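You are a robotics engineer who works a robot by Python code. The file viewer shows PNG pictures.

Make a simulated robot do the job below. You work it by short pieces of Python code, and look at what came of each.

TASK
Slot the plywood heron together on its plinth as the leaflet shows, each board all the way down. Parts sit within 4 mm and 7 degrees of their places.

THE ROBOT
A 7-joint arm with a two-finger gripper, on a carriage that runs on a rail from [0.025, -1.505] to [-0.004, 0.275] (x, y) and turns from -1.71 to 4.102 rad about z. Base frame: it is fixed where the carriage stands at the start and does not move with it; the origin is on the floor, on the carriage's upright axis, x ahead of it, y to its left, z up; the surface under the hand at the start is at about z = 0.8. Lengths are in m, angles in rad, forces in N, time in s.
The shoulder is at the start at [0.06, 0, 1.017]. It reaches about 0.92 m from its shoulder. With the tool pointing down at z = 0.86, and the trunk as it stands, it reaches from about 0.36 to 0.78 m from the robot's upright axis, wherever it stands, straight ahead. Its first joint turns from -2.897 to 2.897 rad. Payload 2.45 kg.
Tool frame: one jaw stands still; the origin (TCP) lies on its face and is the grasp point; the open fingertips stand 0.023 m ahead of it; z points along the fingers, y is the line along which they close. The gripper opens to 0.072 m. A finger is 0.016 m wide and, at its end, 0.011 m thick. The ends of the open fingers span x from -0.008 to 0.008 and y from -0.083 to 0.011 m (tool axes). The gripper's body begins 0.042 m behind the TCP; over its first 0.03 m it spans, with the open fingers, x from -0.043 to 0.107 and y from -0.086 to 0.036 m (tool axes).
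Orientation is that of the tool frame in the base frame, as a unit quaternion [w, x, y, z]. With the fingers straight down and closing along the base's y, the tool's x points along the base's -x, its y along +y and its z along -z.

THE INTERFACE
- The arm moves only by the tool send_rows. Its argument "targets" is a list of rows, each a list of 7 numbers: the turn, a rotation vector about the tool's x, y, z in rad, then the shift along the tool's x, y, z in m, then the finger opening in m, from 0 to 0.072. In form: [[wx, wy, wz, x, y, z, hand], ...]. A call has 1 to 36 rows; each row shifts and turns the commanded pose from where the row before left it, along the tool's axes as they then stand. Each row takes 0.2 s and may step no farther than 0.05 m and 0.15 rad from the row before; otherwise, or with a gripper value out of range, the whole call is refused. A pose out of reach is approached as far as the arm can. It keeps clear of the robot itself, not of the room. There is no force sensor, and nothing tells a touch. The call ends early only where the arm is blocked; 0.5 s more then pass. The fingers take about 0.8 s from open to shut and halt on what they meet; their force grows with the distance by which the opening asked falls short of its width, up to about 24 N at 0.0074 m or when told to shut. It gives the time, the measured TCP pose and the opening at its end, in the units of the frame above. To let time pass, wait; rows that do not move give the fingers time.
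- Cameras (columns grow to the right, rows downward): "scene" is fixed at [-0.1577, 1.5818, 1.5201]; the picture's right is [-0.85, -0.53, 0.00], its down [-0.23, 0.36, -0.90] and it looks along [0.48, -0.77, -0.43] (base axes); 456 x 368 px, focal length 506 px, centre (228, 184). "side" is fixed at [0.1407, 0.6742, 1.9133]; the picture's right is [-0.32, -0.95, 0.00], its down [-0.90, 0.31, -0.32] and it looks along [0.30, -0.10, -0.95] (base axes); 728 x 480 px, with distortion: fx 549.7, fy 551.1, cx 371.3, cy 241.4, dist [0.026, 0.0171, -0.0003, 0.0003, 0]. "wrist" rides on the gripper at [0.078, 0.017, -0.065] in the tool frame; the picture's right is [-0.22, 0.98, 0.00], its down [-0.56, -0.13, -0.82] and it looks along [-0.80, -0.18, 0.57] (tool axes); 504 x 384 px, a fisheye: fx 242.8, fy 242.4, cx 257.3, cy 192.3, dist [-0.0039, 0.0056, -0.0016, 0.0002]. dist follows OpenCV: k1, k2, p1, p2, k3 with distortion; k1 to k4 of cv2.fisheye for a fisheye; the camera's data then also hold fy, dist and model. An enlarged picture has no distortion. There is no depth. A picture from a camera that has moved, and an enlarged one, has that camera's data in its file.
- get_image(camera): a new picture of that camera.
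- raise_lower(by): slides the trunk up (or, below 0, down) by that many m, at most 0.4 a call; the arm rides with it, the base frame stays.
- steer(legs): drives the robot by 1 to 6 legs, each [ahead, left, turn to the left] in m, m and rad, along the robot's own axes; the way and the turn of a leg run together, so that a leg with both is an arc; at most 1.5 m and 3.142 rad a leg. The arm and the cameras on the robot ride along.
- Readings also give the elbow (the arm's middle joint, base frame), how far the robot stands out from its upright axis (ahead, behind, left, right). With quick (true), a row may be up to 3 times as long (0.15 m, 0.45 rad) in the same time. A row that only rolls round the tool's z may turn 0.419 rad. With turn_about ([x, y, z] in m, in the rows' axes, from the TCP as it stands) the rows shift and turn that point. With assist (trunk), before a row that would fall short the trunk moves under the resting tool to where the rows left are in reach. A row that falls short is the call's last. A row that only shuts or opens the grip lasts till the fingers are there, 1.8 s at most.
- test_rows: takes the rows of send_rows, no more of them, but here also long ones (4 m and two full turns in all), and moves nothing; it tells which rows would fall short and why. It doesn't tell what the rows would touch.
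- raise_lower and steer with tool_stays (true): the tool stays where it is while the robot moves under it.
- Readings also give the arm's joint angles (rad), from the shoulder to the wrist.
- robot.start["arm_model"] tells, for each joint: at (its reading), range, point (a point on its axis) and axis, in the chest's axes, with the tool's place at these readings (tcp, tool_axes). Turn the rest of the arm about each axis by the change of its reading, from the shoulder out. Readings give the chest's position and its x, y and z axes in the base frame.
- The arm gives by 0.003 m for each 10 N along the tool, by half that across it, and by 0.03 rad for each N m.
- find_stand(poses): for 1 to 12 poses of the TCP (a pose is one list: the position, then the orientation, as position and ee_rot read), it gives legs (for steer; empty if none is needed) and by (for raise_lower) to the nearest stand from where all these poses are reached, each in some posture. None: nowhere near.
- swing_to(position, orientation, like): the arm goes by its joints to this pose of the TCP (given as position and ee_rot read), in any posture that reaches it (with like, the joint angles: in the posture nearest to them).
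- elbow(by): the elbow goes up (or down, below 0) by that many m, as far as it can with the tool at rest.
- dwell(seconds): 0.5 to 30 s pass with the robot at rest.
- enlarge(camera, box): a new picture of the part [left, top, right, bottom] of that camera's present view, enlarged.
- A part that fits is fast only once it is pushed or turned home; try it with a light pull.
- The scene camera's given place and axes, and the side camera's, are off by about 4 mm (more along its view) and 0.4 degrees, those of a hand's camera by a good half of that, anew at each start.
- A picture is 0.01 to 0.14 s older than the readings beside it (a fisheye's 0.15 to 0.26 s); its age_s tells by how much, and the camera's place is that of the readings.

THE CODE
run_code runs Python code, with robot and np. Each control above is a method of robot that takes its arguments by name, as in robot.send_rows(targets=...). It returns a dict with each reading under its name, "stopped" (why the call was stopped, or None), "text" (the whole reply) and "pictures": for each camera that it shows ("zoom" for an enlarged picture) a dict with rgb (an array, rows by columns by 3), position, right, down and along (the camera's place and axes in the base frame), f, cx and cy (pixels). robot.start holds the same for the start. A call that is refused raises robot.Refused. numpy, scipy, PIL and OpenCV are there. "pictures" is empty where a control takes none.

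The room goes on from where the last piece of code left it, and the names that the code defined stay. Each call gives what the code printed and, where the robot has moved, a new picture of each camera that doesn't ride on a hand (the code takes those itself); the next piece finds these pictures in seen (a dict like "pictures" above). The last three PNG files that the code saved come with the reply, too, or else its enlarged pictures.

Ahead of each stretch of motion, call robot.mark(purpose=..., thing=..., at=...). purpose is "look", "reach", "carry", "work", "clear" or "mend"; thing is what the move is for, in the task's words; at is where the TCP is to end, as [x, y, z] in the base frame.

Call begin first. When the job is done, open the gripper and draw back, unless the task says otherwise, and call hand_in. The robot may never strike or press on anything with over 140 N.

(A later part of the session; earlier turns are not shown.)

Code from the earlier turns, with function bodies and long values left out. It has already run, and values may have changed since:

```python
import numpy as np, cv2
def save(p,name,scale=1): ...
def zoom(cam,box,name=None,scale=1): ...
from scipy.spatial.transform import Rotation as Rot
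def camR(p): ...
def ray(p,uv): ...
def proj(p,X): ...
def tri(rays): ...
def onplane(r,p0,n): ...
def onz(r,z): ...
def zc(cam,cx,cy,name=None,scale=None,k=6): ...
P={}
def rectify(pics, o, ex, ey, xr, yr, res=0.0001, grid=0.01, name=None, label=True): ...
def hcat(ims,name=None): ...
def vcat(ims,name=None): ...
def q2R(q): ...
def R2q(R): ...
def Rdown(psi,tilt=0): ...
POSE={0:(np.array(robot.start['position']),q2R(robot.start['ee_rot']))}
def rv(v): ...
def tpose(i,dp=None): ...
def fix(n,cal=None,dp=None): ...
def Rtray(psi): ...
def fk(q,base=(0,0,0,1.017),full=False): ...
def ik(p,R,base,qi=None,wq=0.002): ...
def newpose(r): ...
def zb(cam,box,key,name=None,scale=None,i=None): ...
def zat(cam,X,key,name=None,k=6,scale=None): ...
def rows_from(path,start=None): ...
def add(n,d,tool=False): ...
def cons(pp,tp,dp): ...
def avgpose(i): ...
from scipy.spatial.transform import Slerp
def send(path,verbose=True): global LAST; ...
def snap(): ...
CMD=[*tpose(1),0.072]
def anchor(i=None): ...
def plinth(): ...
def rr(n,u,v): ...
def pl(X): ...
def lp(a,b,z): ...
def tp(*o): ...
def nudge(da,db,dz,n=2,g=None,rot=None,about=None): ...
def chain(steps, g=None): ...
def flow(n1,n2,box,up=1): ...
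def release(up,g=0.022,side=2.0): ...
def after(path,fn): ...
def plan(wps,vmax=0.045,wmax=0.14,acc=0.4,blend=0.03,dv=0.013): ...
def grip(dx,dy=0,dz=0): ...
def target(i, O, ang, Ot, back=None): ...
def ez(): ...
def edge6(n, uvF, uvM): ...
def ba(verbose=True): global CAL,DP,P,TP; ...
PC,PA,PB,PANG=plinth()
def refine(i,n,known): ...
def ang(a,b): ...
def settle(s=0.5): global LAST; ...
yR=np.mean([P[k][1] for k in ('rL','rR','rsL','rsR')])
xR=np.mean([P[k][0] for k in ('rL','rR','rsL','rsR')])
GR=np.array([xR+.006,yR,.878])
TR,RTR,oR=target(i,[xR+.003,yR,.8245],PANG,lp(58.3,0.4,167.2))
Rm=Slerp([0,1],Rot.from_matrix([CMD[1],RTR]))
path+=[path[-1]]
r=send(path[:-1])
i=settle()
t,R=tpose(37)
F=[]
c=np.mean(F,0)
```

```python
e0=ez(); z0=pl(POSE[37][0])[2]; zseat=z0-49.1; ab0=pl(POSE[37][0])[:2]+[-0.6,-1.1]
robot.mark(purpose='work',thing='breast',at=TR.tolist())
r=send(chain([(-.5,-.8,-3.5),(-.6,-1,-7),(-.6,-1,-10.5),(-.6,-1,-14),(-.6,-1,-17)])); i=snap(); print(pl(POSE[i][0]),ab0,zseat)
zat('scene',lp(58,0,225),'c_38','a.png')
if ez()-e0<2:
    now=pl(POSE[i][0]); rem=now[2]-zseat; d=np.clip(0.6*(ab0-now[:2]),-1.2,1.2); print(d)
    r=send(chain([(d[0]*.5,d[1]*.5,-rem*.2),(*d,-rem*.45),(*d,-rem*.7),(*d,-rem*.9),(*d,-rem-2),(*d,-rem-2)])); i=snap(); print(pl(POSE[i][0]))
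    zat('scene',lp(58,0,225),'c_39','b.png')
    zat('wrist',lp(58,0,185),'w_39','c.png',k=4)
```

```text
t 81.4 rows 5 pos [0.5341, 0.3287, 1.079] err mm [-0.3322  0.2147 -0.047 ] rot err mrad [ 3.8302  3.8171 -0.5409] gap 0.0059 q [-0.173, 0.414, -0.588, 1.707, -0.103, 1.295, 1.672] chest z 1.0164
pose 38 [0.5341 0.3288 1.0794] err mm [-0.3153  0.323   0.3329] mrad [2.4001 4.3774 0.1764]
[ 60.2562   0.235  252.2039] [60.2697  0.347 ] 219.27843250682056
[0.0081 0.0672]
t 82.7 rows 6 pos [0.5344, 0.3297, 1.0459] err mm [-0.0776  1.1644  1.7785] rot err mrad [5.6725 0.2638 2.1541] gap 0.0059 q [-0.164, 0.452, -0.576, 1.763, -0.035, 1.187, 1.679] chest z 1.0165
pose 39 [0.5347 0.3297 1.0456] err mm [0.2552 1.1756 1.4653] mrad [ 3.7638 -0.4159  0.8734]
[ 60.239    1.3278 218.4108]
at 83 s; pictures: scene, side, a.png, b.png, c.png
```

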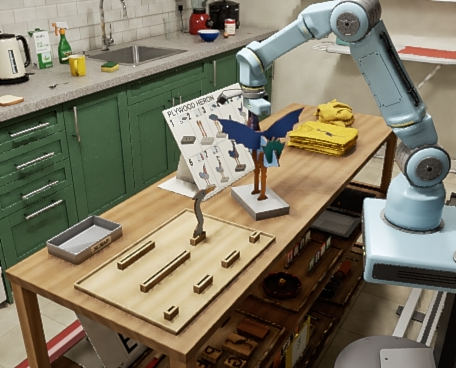

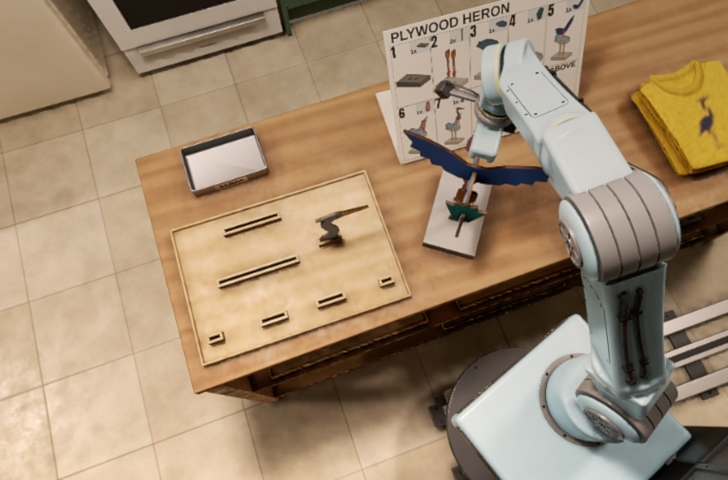

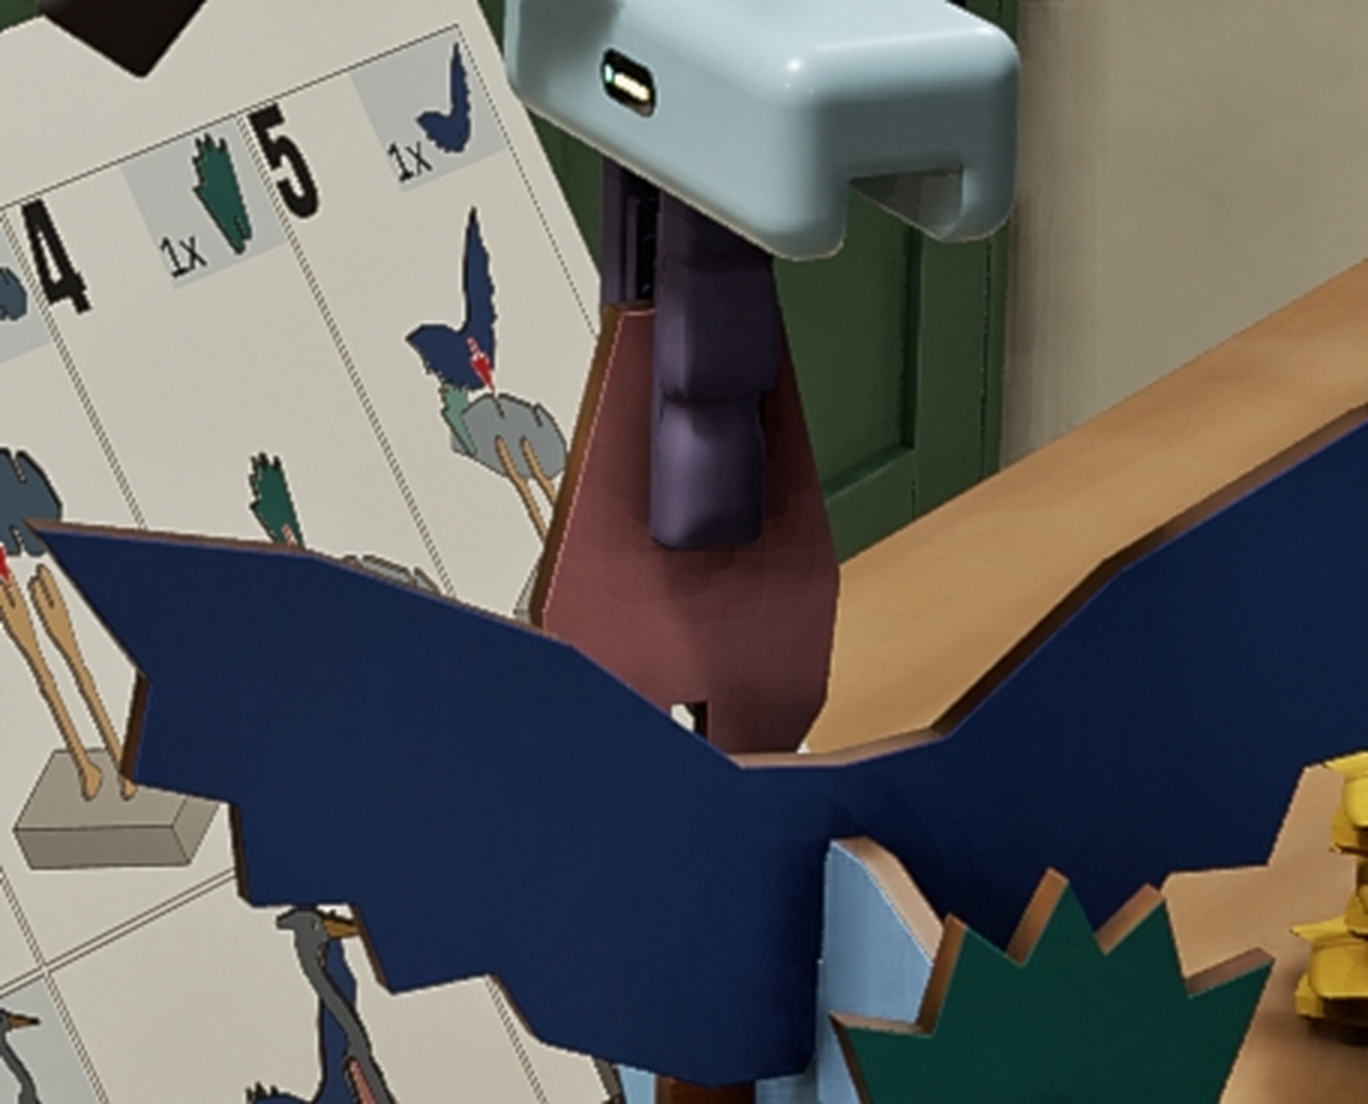

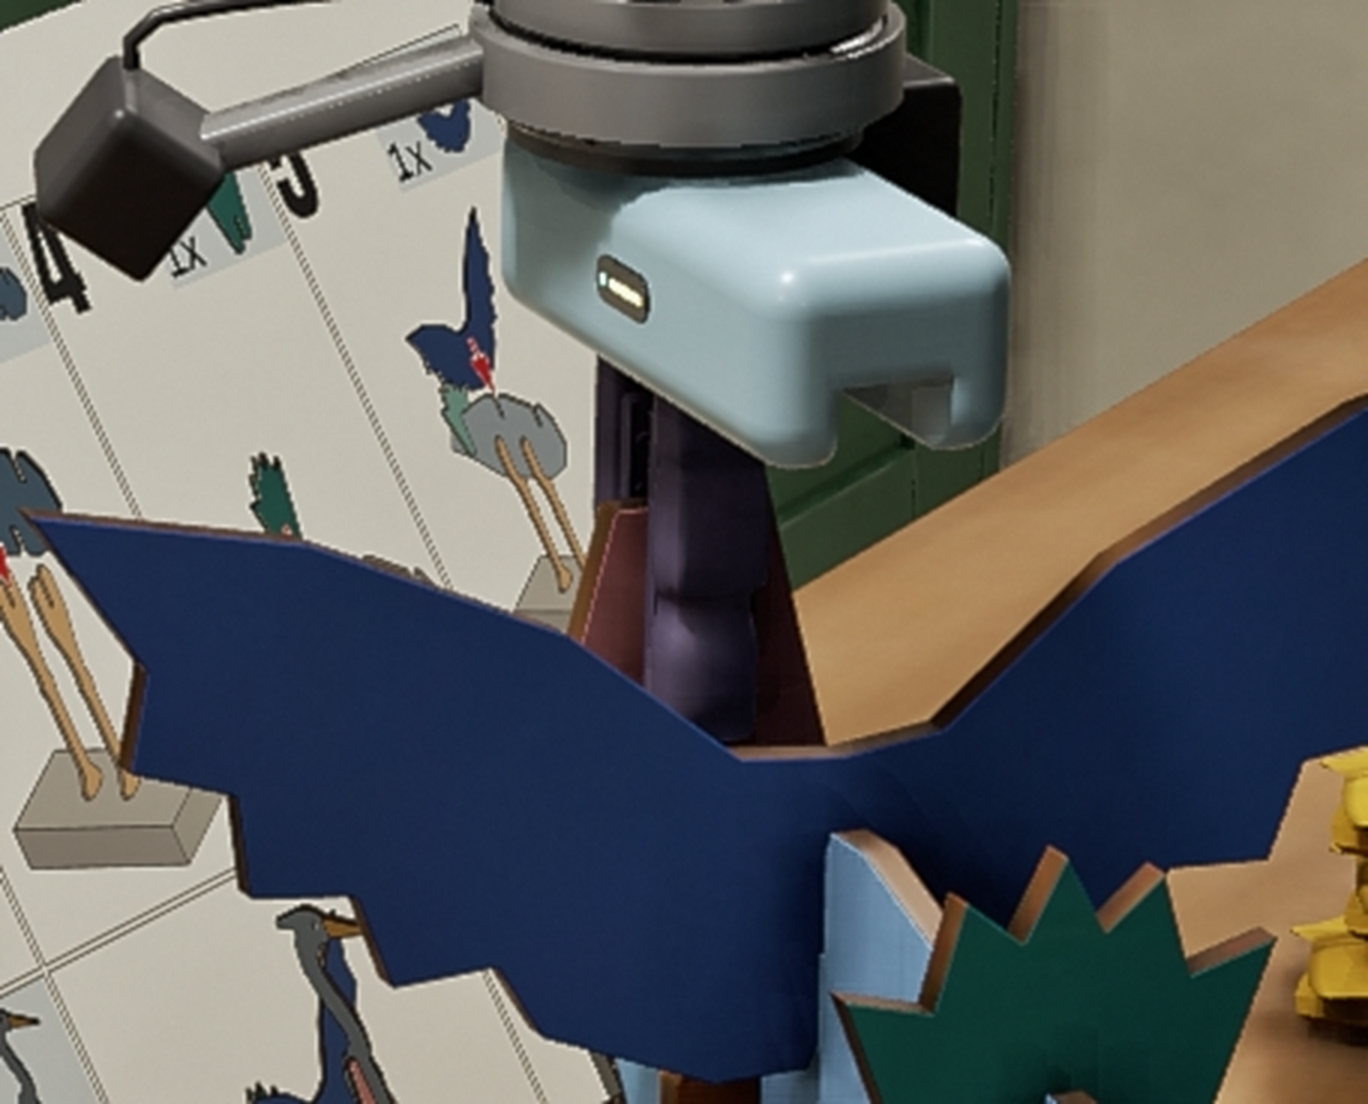

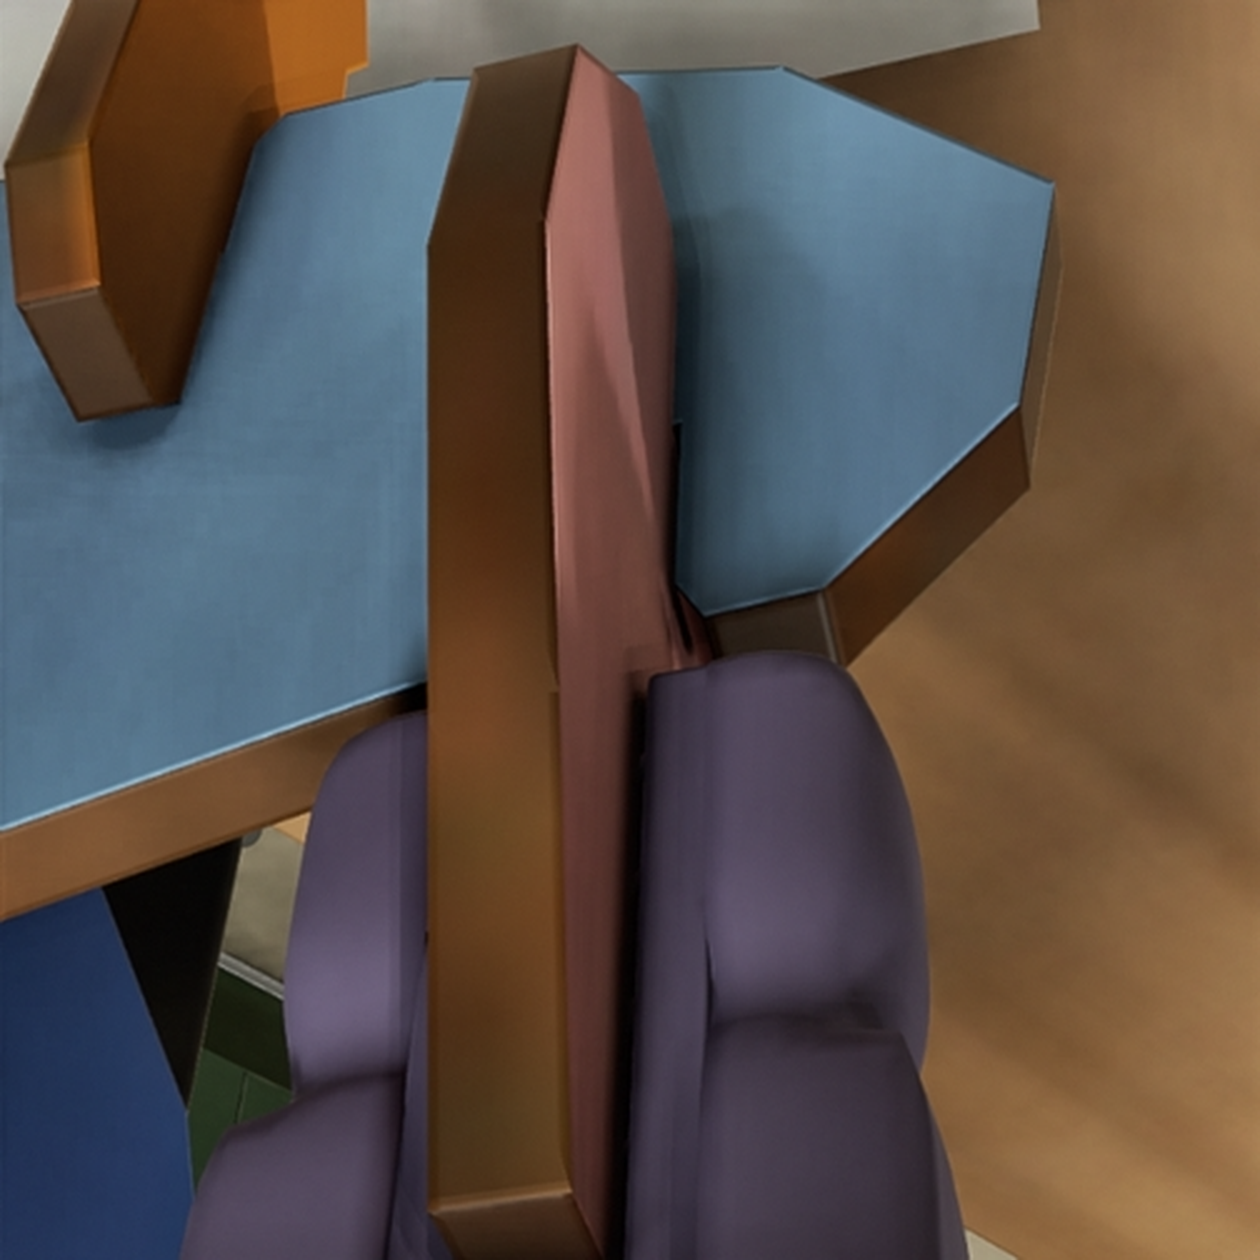

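```python
xH=P['heye'][0]; print(P['heye'],P['hcrest'])
sl=[onplane(rr('c_wingR',*uv),[xH,0,0],np.array([1.,0,0])) for uv in [(1014,836),(1038,820)]]; print(sl)
GH=np.array([xH+.006,.6415,.927]); RH=Rdown(90)
p=CMD[0].copy(); y=CMD[1][:,1]
p1=[(p+[0,0,.0015],CMD[1].copy(),0.),(p+[0,0,.003],CMD[1].copy(),0.),(p+[0,0,.003],CMD[1].copy(),.017),(p+[0,0,.006]+y*.0035,CMD[1].copy(),.017)]
p1+=after(p1,lambda:plan([(p1[-1][0]+[0,0,.055],CMD[1],.017)],vmax=0.03))
p2=after(p1,lambda:plan([(p1[-1][0]+[-.008,.05,.028],CMD[1],.022),([.52,.52,1.13],Rdown(78),.022),(GH+[.006,-.008,.10],RH,.022),(GH+[.006,0,.045],RH,.022,.025),(GH+[.004,0,0],RH,.022,.016)],blend=0.03))
print(np.array([np.r_[p,pl(p)] for p,R,g in p1+p2]))
t=robot.test_rows(targets=rows_from(p1+p2))['text']; print(t); assert 'every row' in t
robot.mark(purpose='clear',thing='breast',at=p1[-1][0].tolist()); send(p1); i=snap()
zat('scene',lp(58,0,225),'c_40','a.png')
print('tail',flow('c_37','c_40',(980,860,1290,1020)),'wing',flow('c_37','c_40',(20,500,300,820)))
zat('wrist',lp(58,0,215),'w_40','b.png',k=3)
```

```text
[0.5135 0.6193 0.9377] [0.5138 0.6609 0.9402]
[array([0.5135, 0.6466, 0.8259]), array([0.5135, 0.6404, 0.8255])]
[[   0.5345    0.3285    1.0456   60.7081    0.22    218.4455]
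 [   0.5345    0.3285    1.0471   60.7081    0.22    219.9455]
 [   0.5345    0.3285    1.0471   60.7081    0.22    219.9455]
 [   0.5373    0.3265    1.0501   64.2081    0.22    222.9455]
 [   0.5373    0.3265    1.0615   64.2081    0.22    234.3116]
 [   0.5373    0.3265    1.083    64.2081    0.22    255.7861]
 [   0.5373    0.3265    1.0984   64.2081    0.22    271.1831]
 [   0.5373    0.3265    1.1051   64.2081    0.22    277.9455]
 [   0.5353    0.3394    1.1123   55.0877    9.5697  285.168 ]
 [   0.5309    0.3688    1.1269   34.543    31.0717  299.7276]
 [   0.5271    0.4115    1.1324    6.8158   63.7523  305.1841]
 [   0.5242    0.4549    1.1314  -20.5237   97.6075  304.2394]
 [   0.5215    0.4983    1.1301  -47.8112  131.4777  302.9052]
 [   0.5209    0.5379    1.1135  -71.0947  163.5082  286.3064]
 [   0.5224    0.5703    1.0844  -88.479   190.8062  257.2062]
 [   0.524     0.6021    1.0555 -105.5604  217.6838  228.3397]
 [   0.5251    0.6255    1.0313 -118.1398  237.432   204.0967]
 [   0.5254    0.6356    1.0089 -123.6625  245.9231  181.6976]
 [   0.5254    0.6395    0.985  -125.9066  249.0829  157.8601]
 [   0.5251    0.641     0.9669 -127.0727  250.1587  139.709 ]
 [   0.5246    0.6415    0.9514 -127.7908  250.2392  124.2517]
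 [   0.5239    0.6415    0.936  -128.3539  249.8492  108.7981]
 [   0.5235    0.6415    0.927  -128.6799  249.6193   99.824 ]]
every row is in reach
t 85.0 rows 8 pos [0.5389, 0.3276, 1.1048] err mm [ 1.5624  1.0819 -0.3215] rot err mrad [2.9755 1.1193 2.1534] gap 0.0168 q [-0.169, 0.401, -0.595, 1.646, -0.148, 1.382, 1.649] chest z 1.0164
pose 40 [0.539  0.3272 1.105 ] err mm [ 1.6169  0.6762 -0.1183] mrad [1.7746 2.4996 2.2468]
tail (array([ 0.1422, -0.3159], dtype=float32), 0.9993962101161324) wing (array([ 0.145 , -0.0342], dtype=float32), 0.9990375294161002)
at 85 s; pictures: scene, side, a.png, b.png
```

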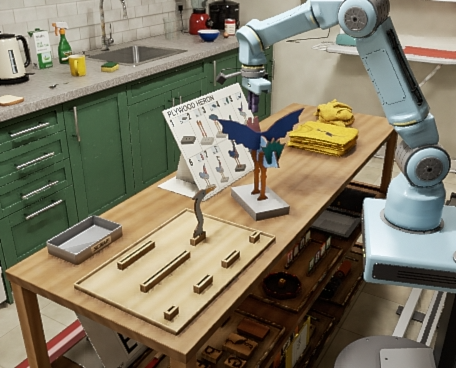

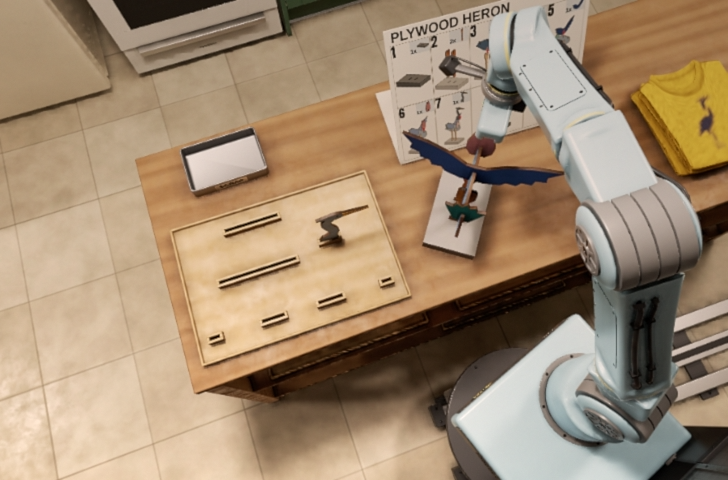

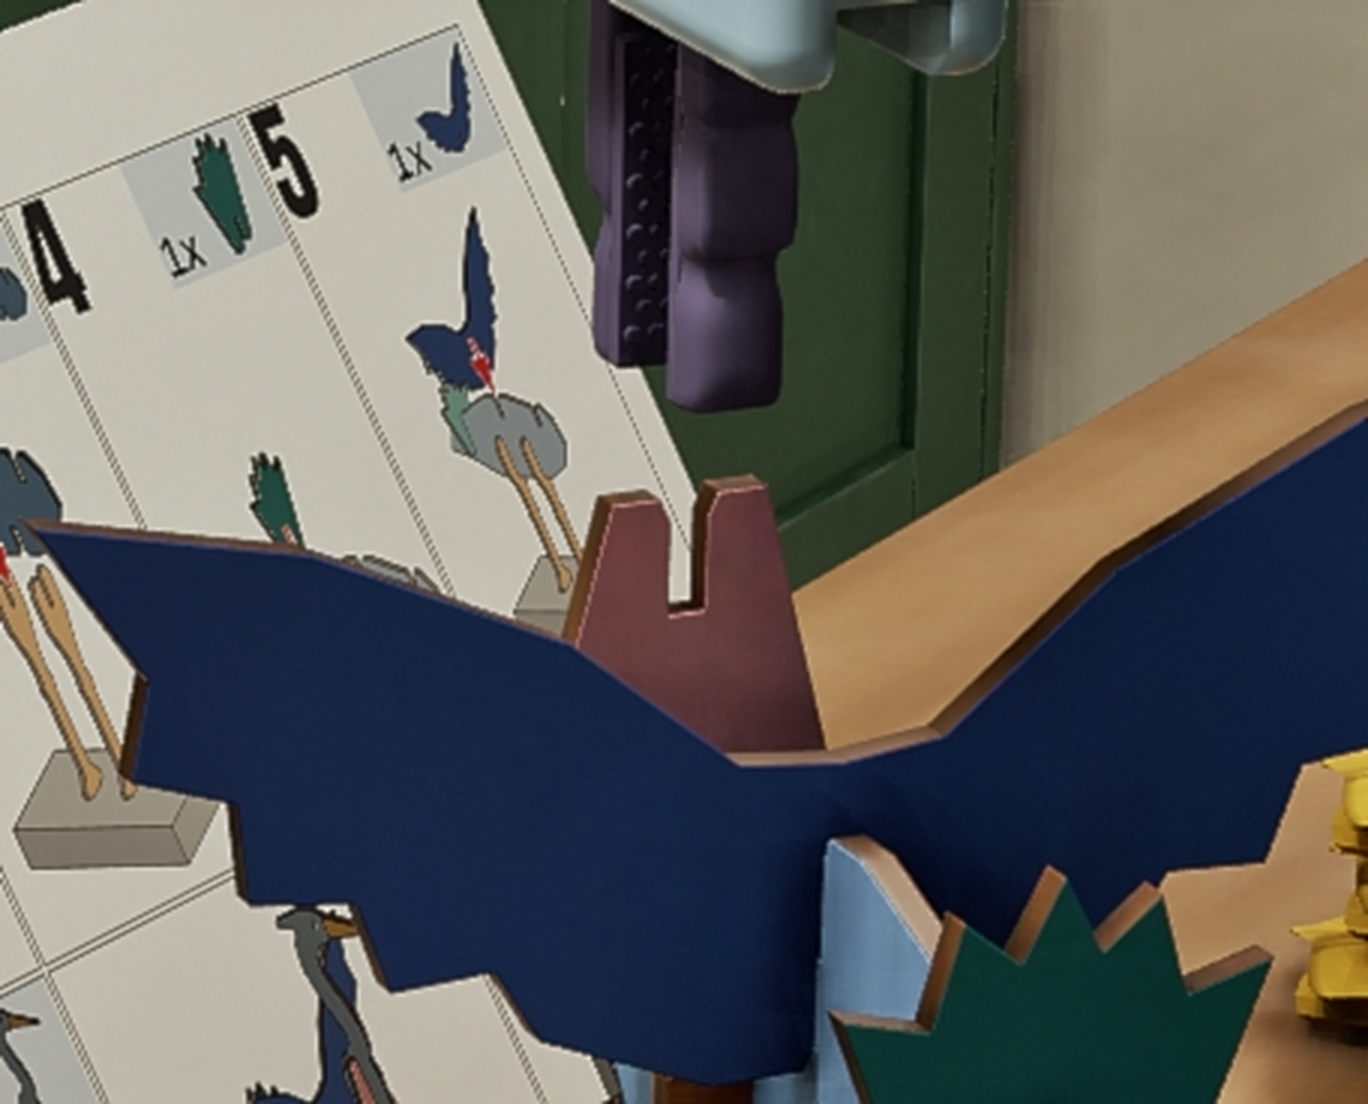

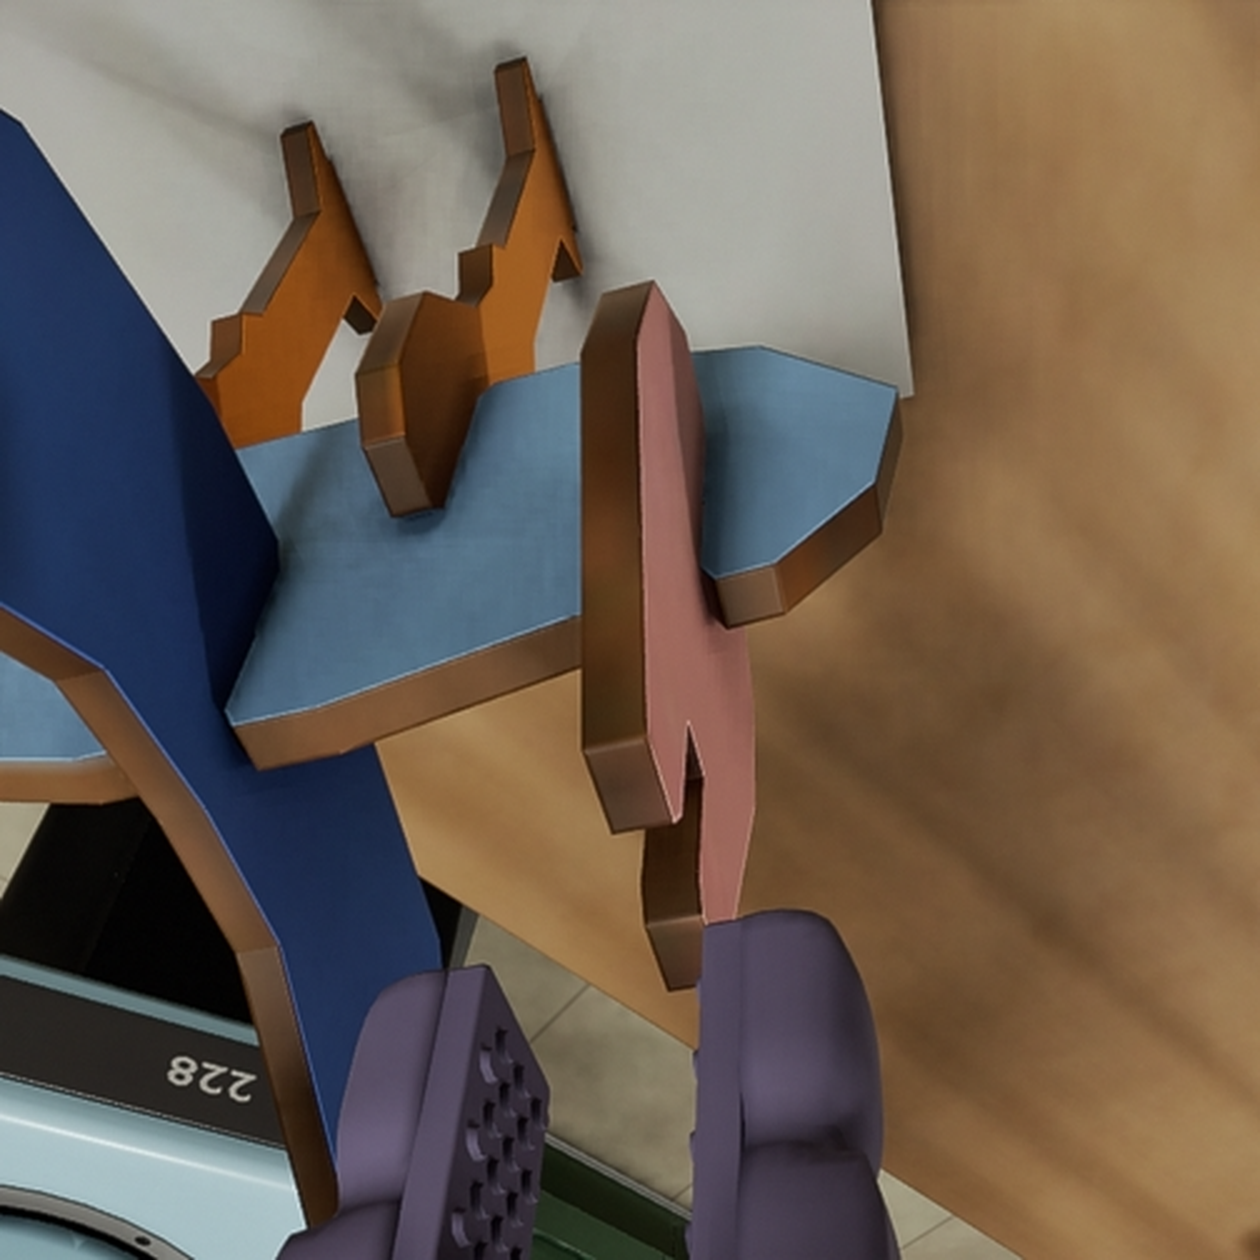

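```python
robot.mark(purpose='reach',thing='head and neck',at=GH.tolist()); send(p2); i=settle()
zat('scene',GH,'c_41','a.png')
zb('wrist',[170,10,310,220],'w_41','b.png')
zat('side',lp(45,0,220),'s_41','c.png')
```

```text
t 88.3 rows 15 pos [0.5213, 0.6414, 0.9257] err mm [-2.1753 -0.1    -1.3   ] rot err mrad [ 2.8288  5.6577 -2.8288] gap 0.0222 q [-0.478, 0.792, -0.293, 1.473, -0.023, 1.075, 1.731] chest z 1.0162
pose 41 [0.5227 0.6408 0.9264] err mm [-0.7576 -0.7155 -0.5521] mrad [ 0.995   3.8191 -4.0181]
at 89 s; pictures: scene, side, a.png, b.png, c.png
```

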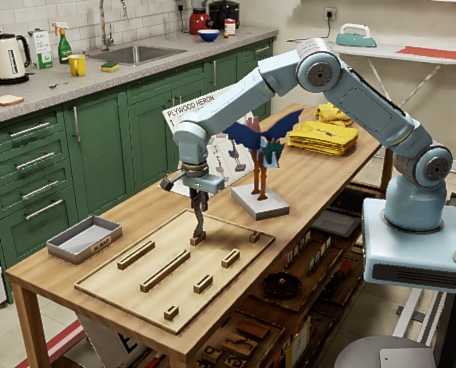

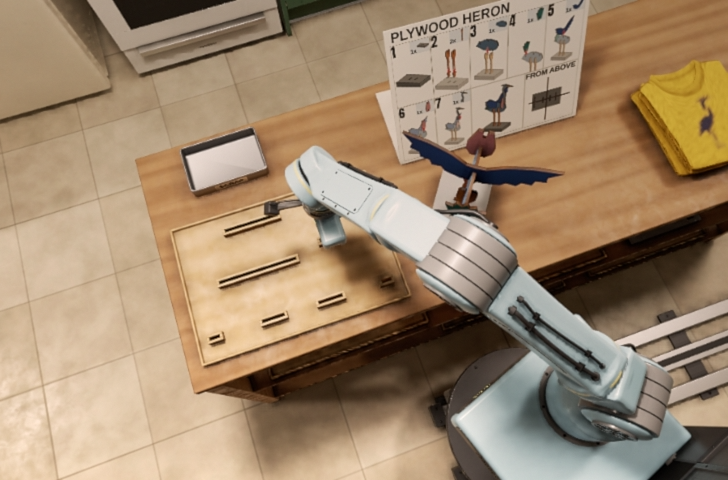

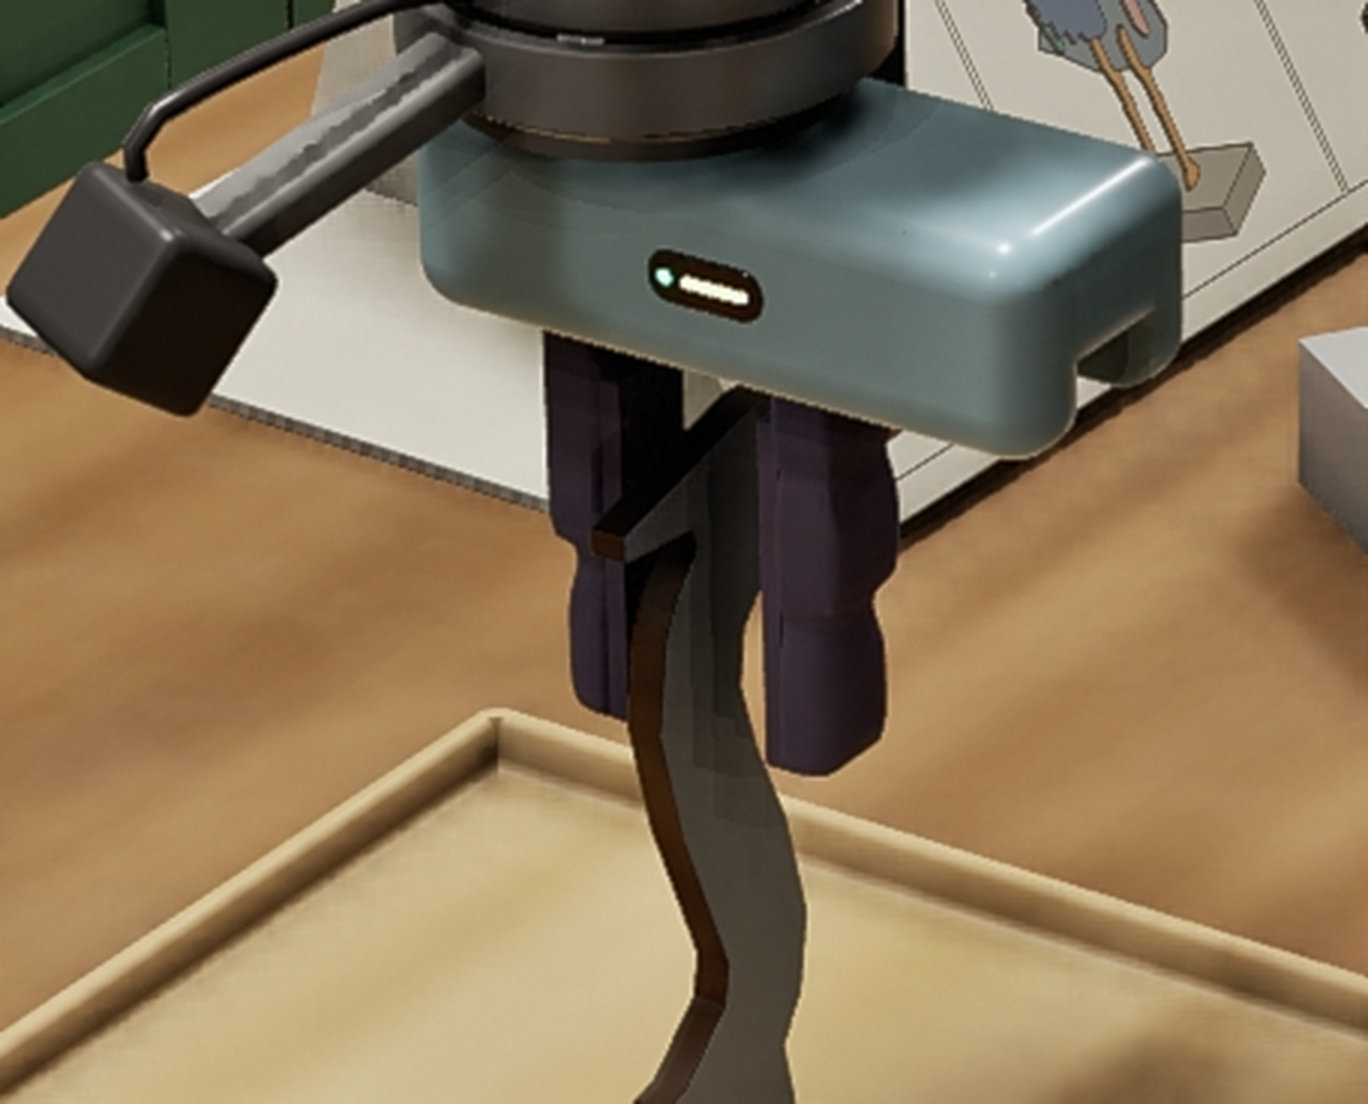

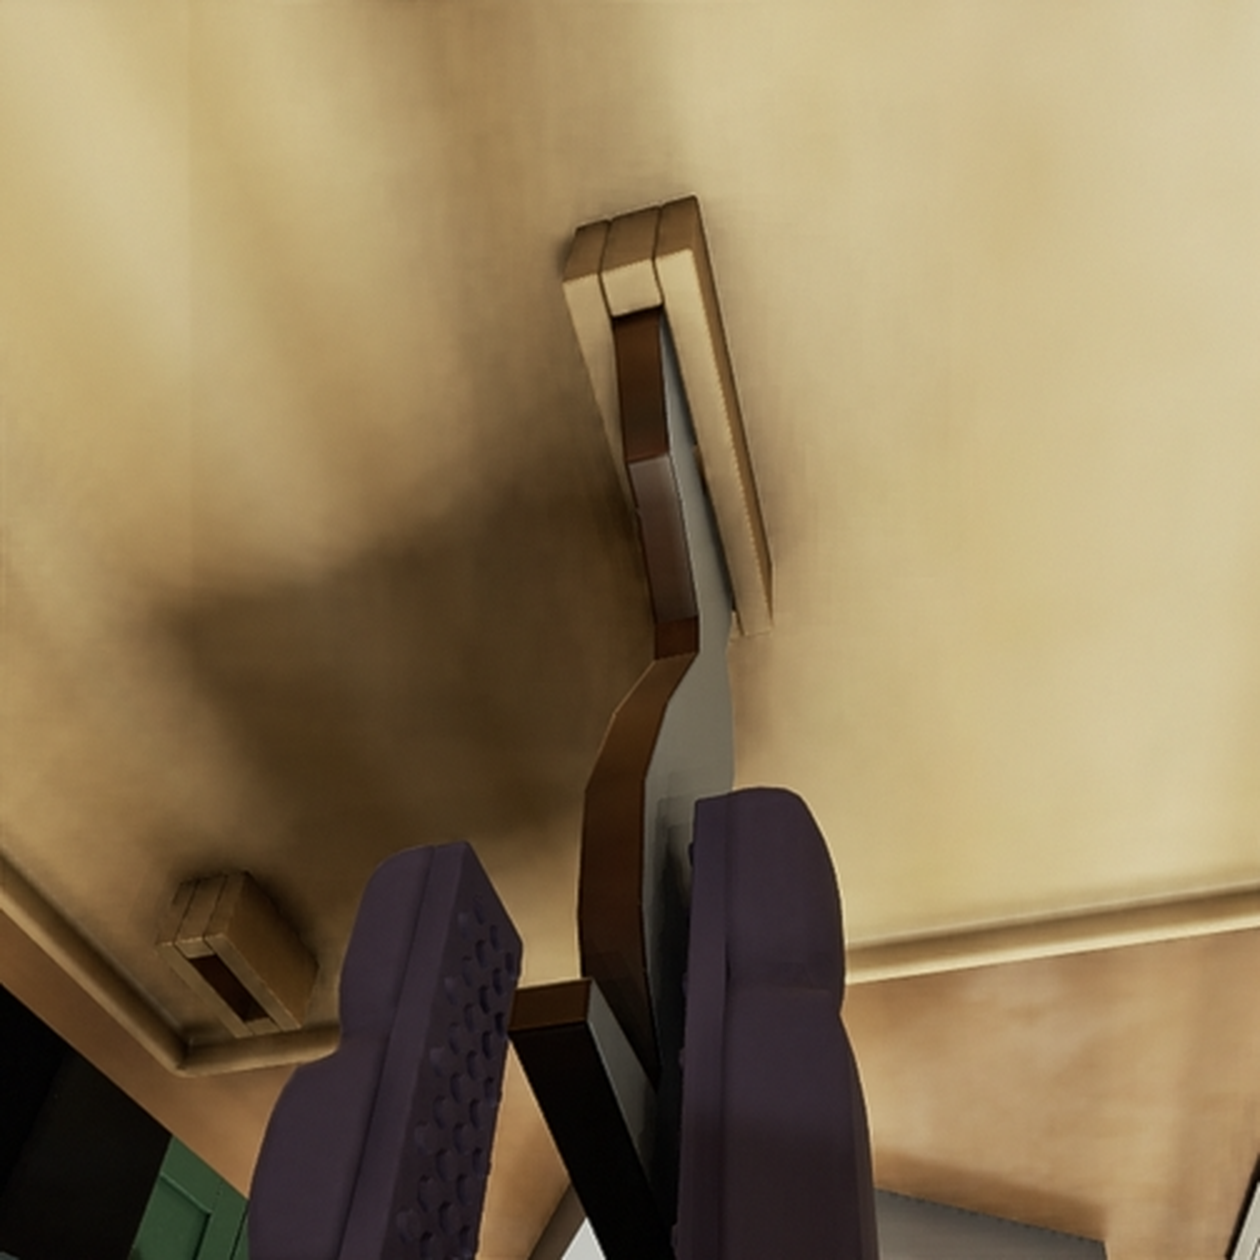

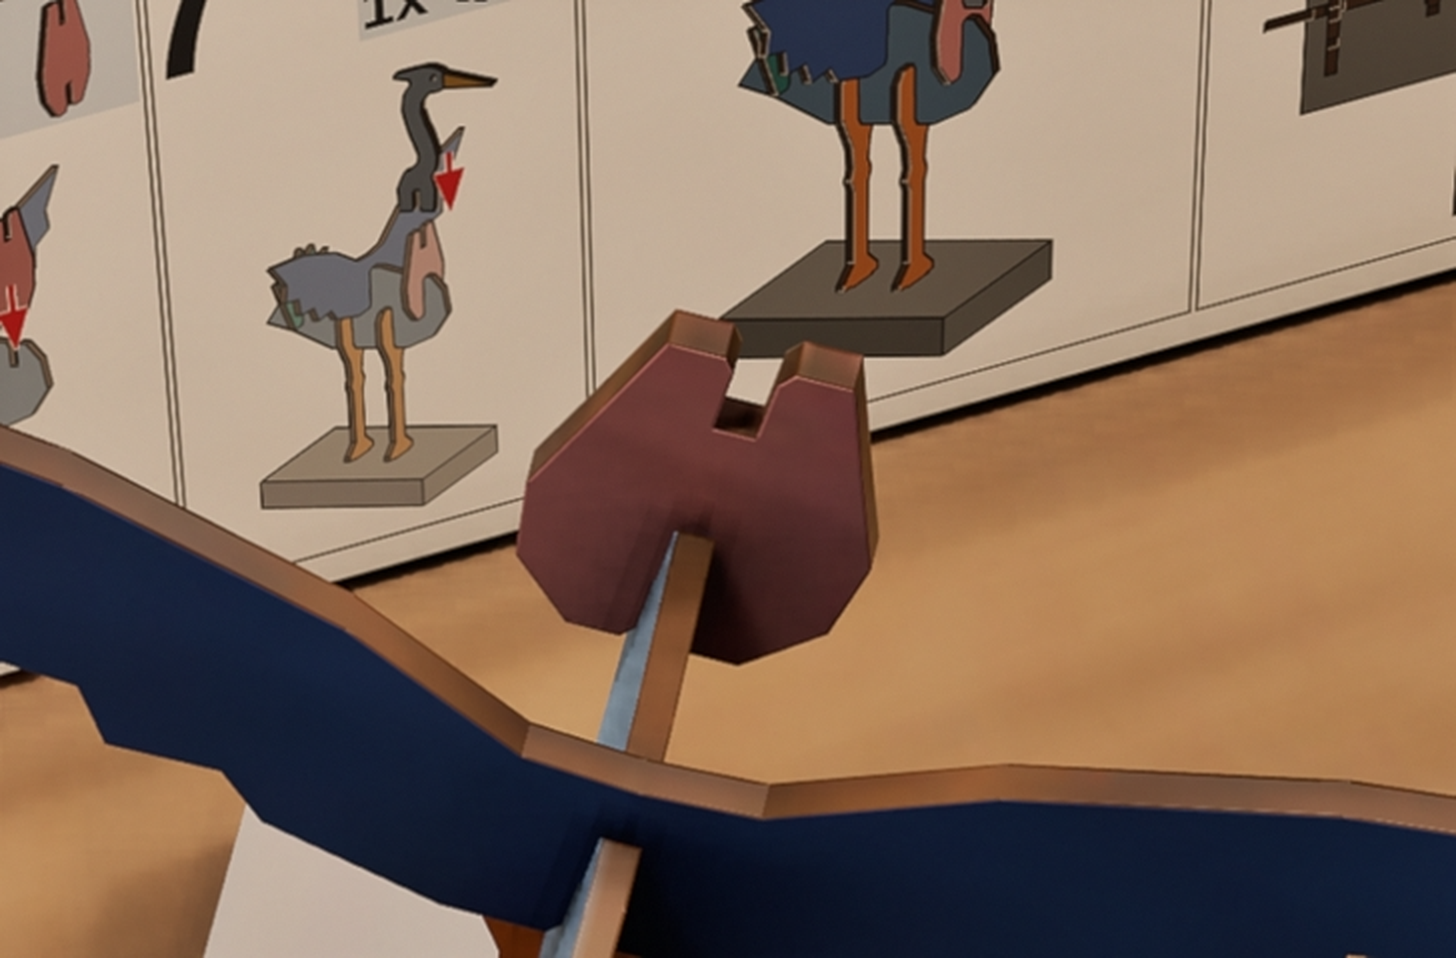

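```python
t,R=tpose(41); print(t, onz(rr('w_41',508,1034),P['hcrest'][2]),onz(rr('w_41',588,1020),P['hcrest'][2]),P['hcrest'],edge6('w_41',(588,1020),(508,1034)))
RF={}
for k,o in {'L':[('c_40',611,506),('s_41',670,344)],'Li':[('c_40',658,500),('s_41',723,358)],'Ri':[('c_40',719,493),('s_41',799,377)],'R':[('c_40',768,487),('s_41',853,391)],'sL':[('c_40',668,618),('s_41',713,428)],'sR':[('c_40',705,613),('s_41',759,440)]}.items():
    X,e=tp(*o); RF[k]=X; print(k,pl(X),round(e,2))
```

```text
[0.5227 0.6408 0.9264] [0.5135 0.6598 0.9402] [0.5196 0.6601 0.9402] [0.5138 0.6609 0.9402] [ 19.7596  -3.0182 -14.1573]
L [ 55.709   14.008  234.4999] 0.35
Li [ 55.3893   5.917  234.6713] 0.16
Ri [ 55.6793  -5.3515 234.3584] 0.25
R [ 55.2758 -13.6711 234.5749] 0.1
sL [ 55.8342   3.4804 214.08  ] 0.06
sR [ 55.9256  -3.4311 213.9839] 0.19
at 89 s; pictures: none, as the robot has not moved
```

```python
robot.mark(purpose='reach',thing='head and neck',at=GH.tolist())
r=send(grip(-3.0,0.5,0)); i=snap()
assert 0.004<r['finger_gap']<0.008
TH,RTH,oH=target(i,[xH+.003,.6435,.8257],PANG+90,lp(58.7,0.1,214.0)); print(TH,oH,pl(TH))
Rm=Slerp([0,1],Rot.from_matrix([CMD[1],RTH]))
path=plan([(CMD[0]+[0,0,.05],CMD[1],0.,.022),([.515,.61,1.14],Rm(0.15).as_matrix(),0.),([.52,.53,1.235],Rm(0.5).as_matrix(),0.),(TH+[0,0.03,.095],RTH,0.),(TH+[0,0,.075],RTH,0.,.03),(TH+[0,0,.049],RTH,0.,.014)],blend=0.03)
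print(np.array([np.r_[p,pl(p)] for p,R,g in path]))
t=robot.test_rows(targets=rows_from(path))['text']; print(t); assert 'every row' in t
robot.mark(purpose='carry',thing='head and neck',at=TH.tolist())
r=send(path); i=settle()
zat('scene',lp(58,0,270),'c_43','a.png')
zat('wrist',lp(58,0,245),'w_43','b.png',k=6)
zat('side',lp(55,0,250),'s_43','c.png',k=6)
```

```text
t 89.7 rows 2 pos [0.5199, 0.6417, 0.9265] err mm [-0.5753 -0.3    -0.5   ] rot err mrad [ 2.8288  2.8288 -2.8288] gap 0.006 q [-0.482, 0.789, -0.293, 1.477, -0.023, 1.073, 1.733] chest z 1.0162
pose 42 [0.5203 0.6418 0.9267] err mm [-0.1747 -0.1892 -0.2925] mrad [ 1.5783  3.644  -3.6563]
[0.5359 0.3311 1.1422] [ 0.0015 -0.003   0.101 ] [ 60.3759   3.1    315.0208]
[[   0.5205    0.642     0.9421 -131.4195  248.2986  114.9458]
 [   0.5204    0.6417    0.9638 -131.3019  248.0518  136.6276]
 [   0.5201    0.6396    0.9869 -130.3812  246.1206  159.7312]
 [   0.5189    0.6327    1.0246 -127.339   239.7396  197.431 ]
 [   0.5174    0.6241    1.0681 -123.6103  231.9183  240.9342]
 [   0.516     0.6156    1.1116 -119.8783  224.0937  284.4365]
 [   0.5158    0.5987    1.1523 -110.2847  210.1838  325.1412]
 [   0.5175    0.5707    1.1867  -92.7862  188.2926  359.4965]
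 [   0.5193    0.5415    1.22    -74.4662  165.5414  392.8332]
 [   0.5227    0.5011    1.2354  -48.3472  134.4221  408.1946]
 [   0.5269    0.4569    1.236   -19.5037  100.7276  408.7747]
 [   0.531     0.4127    1.2365    9.3399   67.0331  409.349 ]
 [   0.5347    0.3728    1.2367   35.3982   36.5253  409.5513]
 [   0.5359    0.3455    1.2268   52.0512   14.9015  399.6489]
 [   0.5359    0.3329    1.2139   59.3222    4.5938  386.731 ]
 [   0.5359    0.3311    1.2003   60.3759    3.1     373.1671]
 [   0.5359    0.3311    1.1912   60.3759    3.1     364.0208]]
every row is in reach
t 93.5 rows 17 pos [0.5369, 0.3309, 1.1927] err mm [ 1.0339 -0.1804  1.5032] rot err mrad [-1.6076  3.1283 -1.3352] gap 0.006 q [0.066, 0.316, -0.26, 1.436, -0.429, 1.684, 0.12] chest z 1.0162
pose 43 [0.536  0.331  1.1928] err mm [ 0.1466 -0.1132  1.5645] mrad [-0.5827  1.7987 -0.2031]
at 94 s; pictures: scene, side, a.png, b.png, c.png
```

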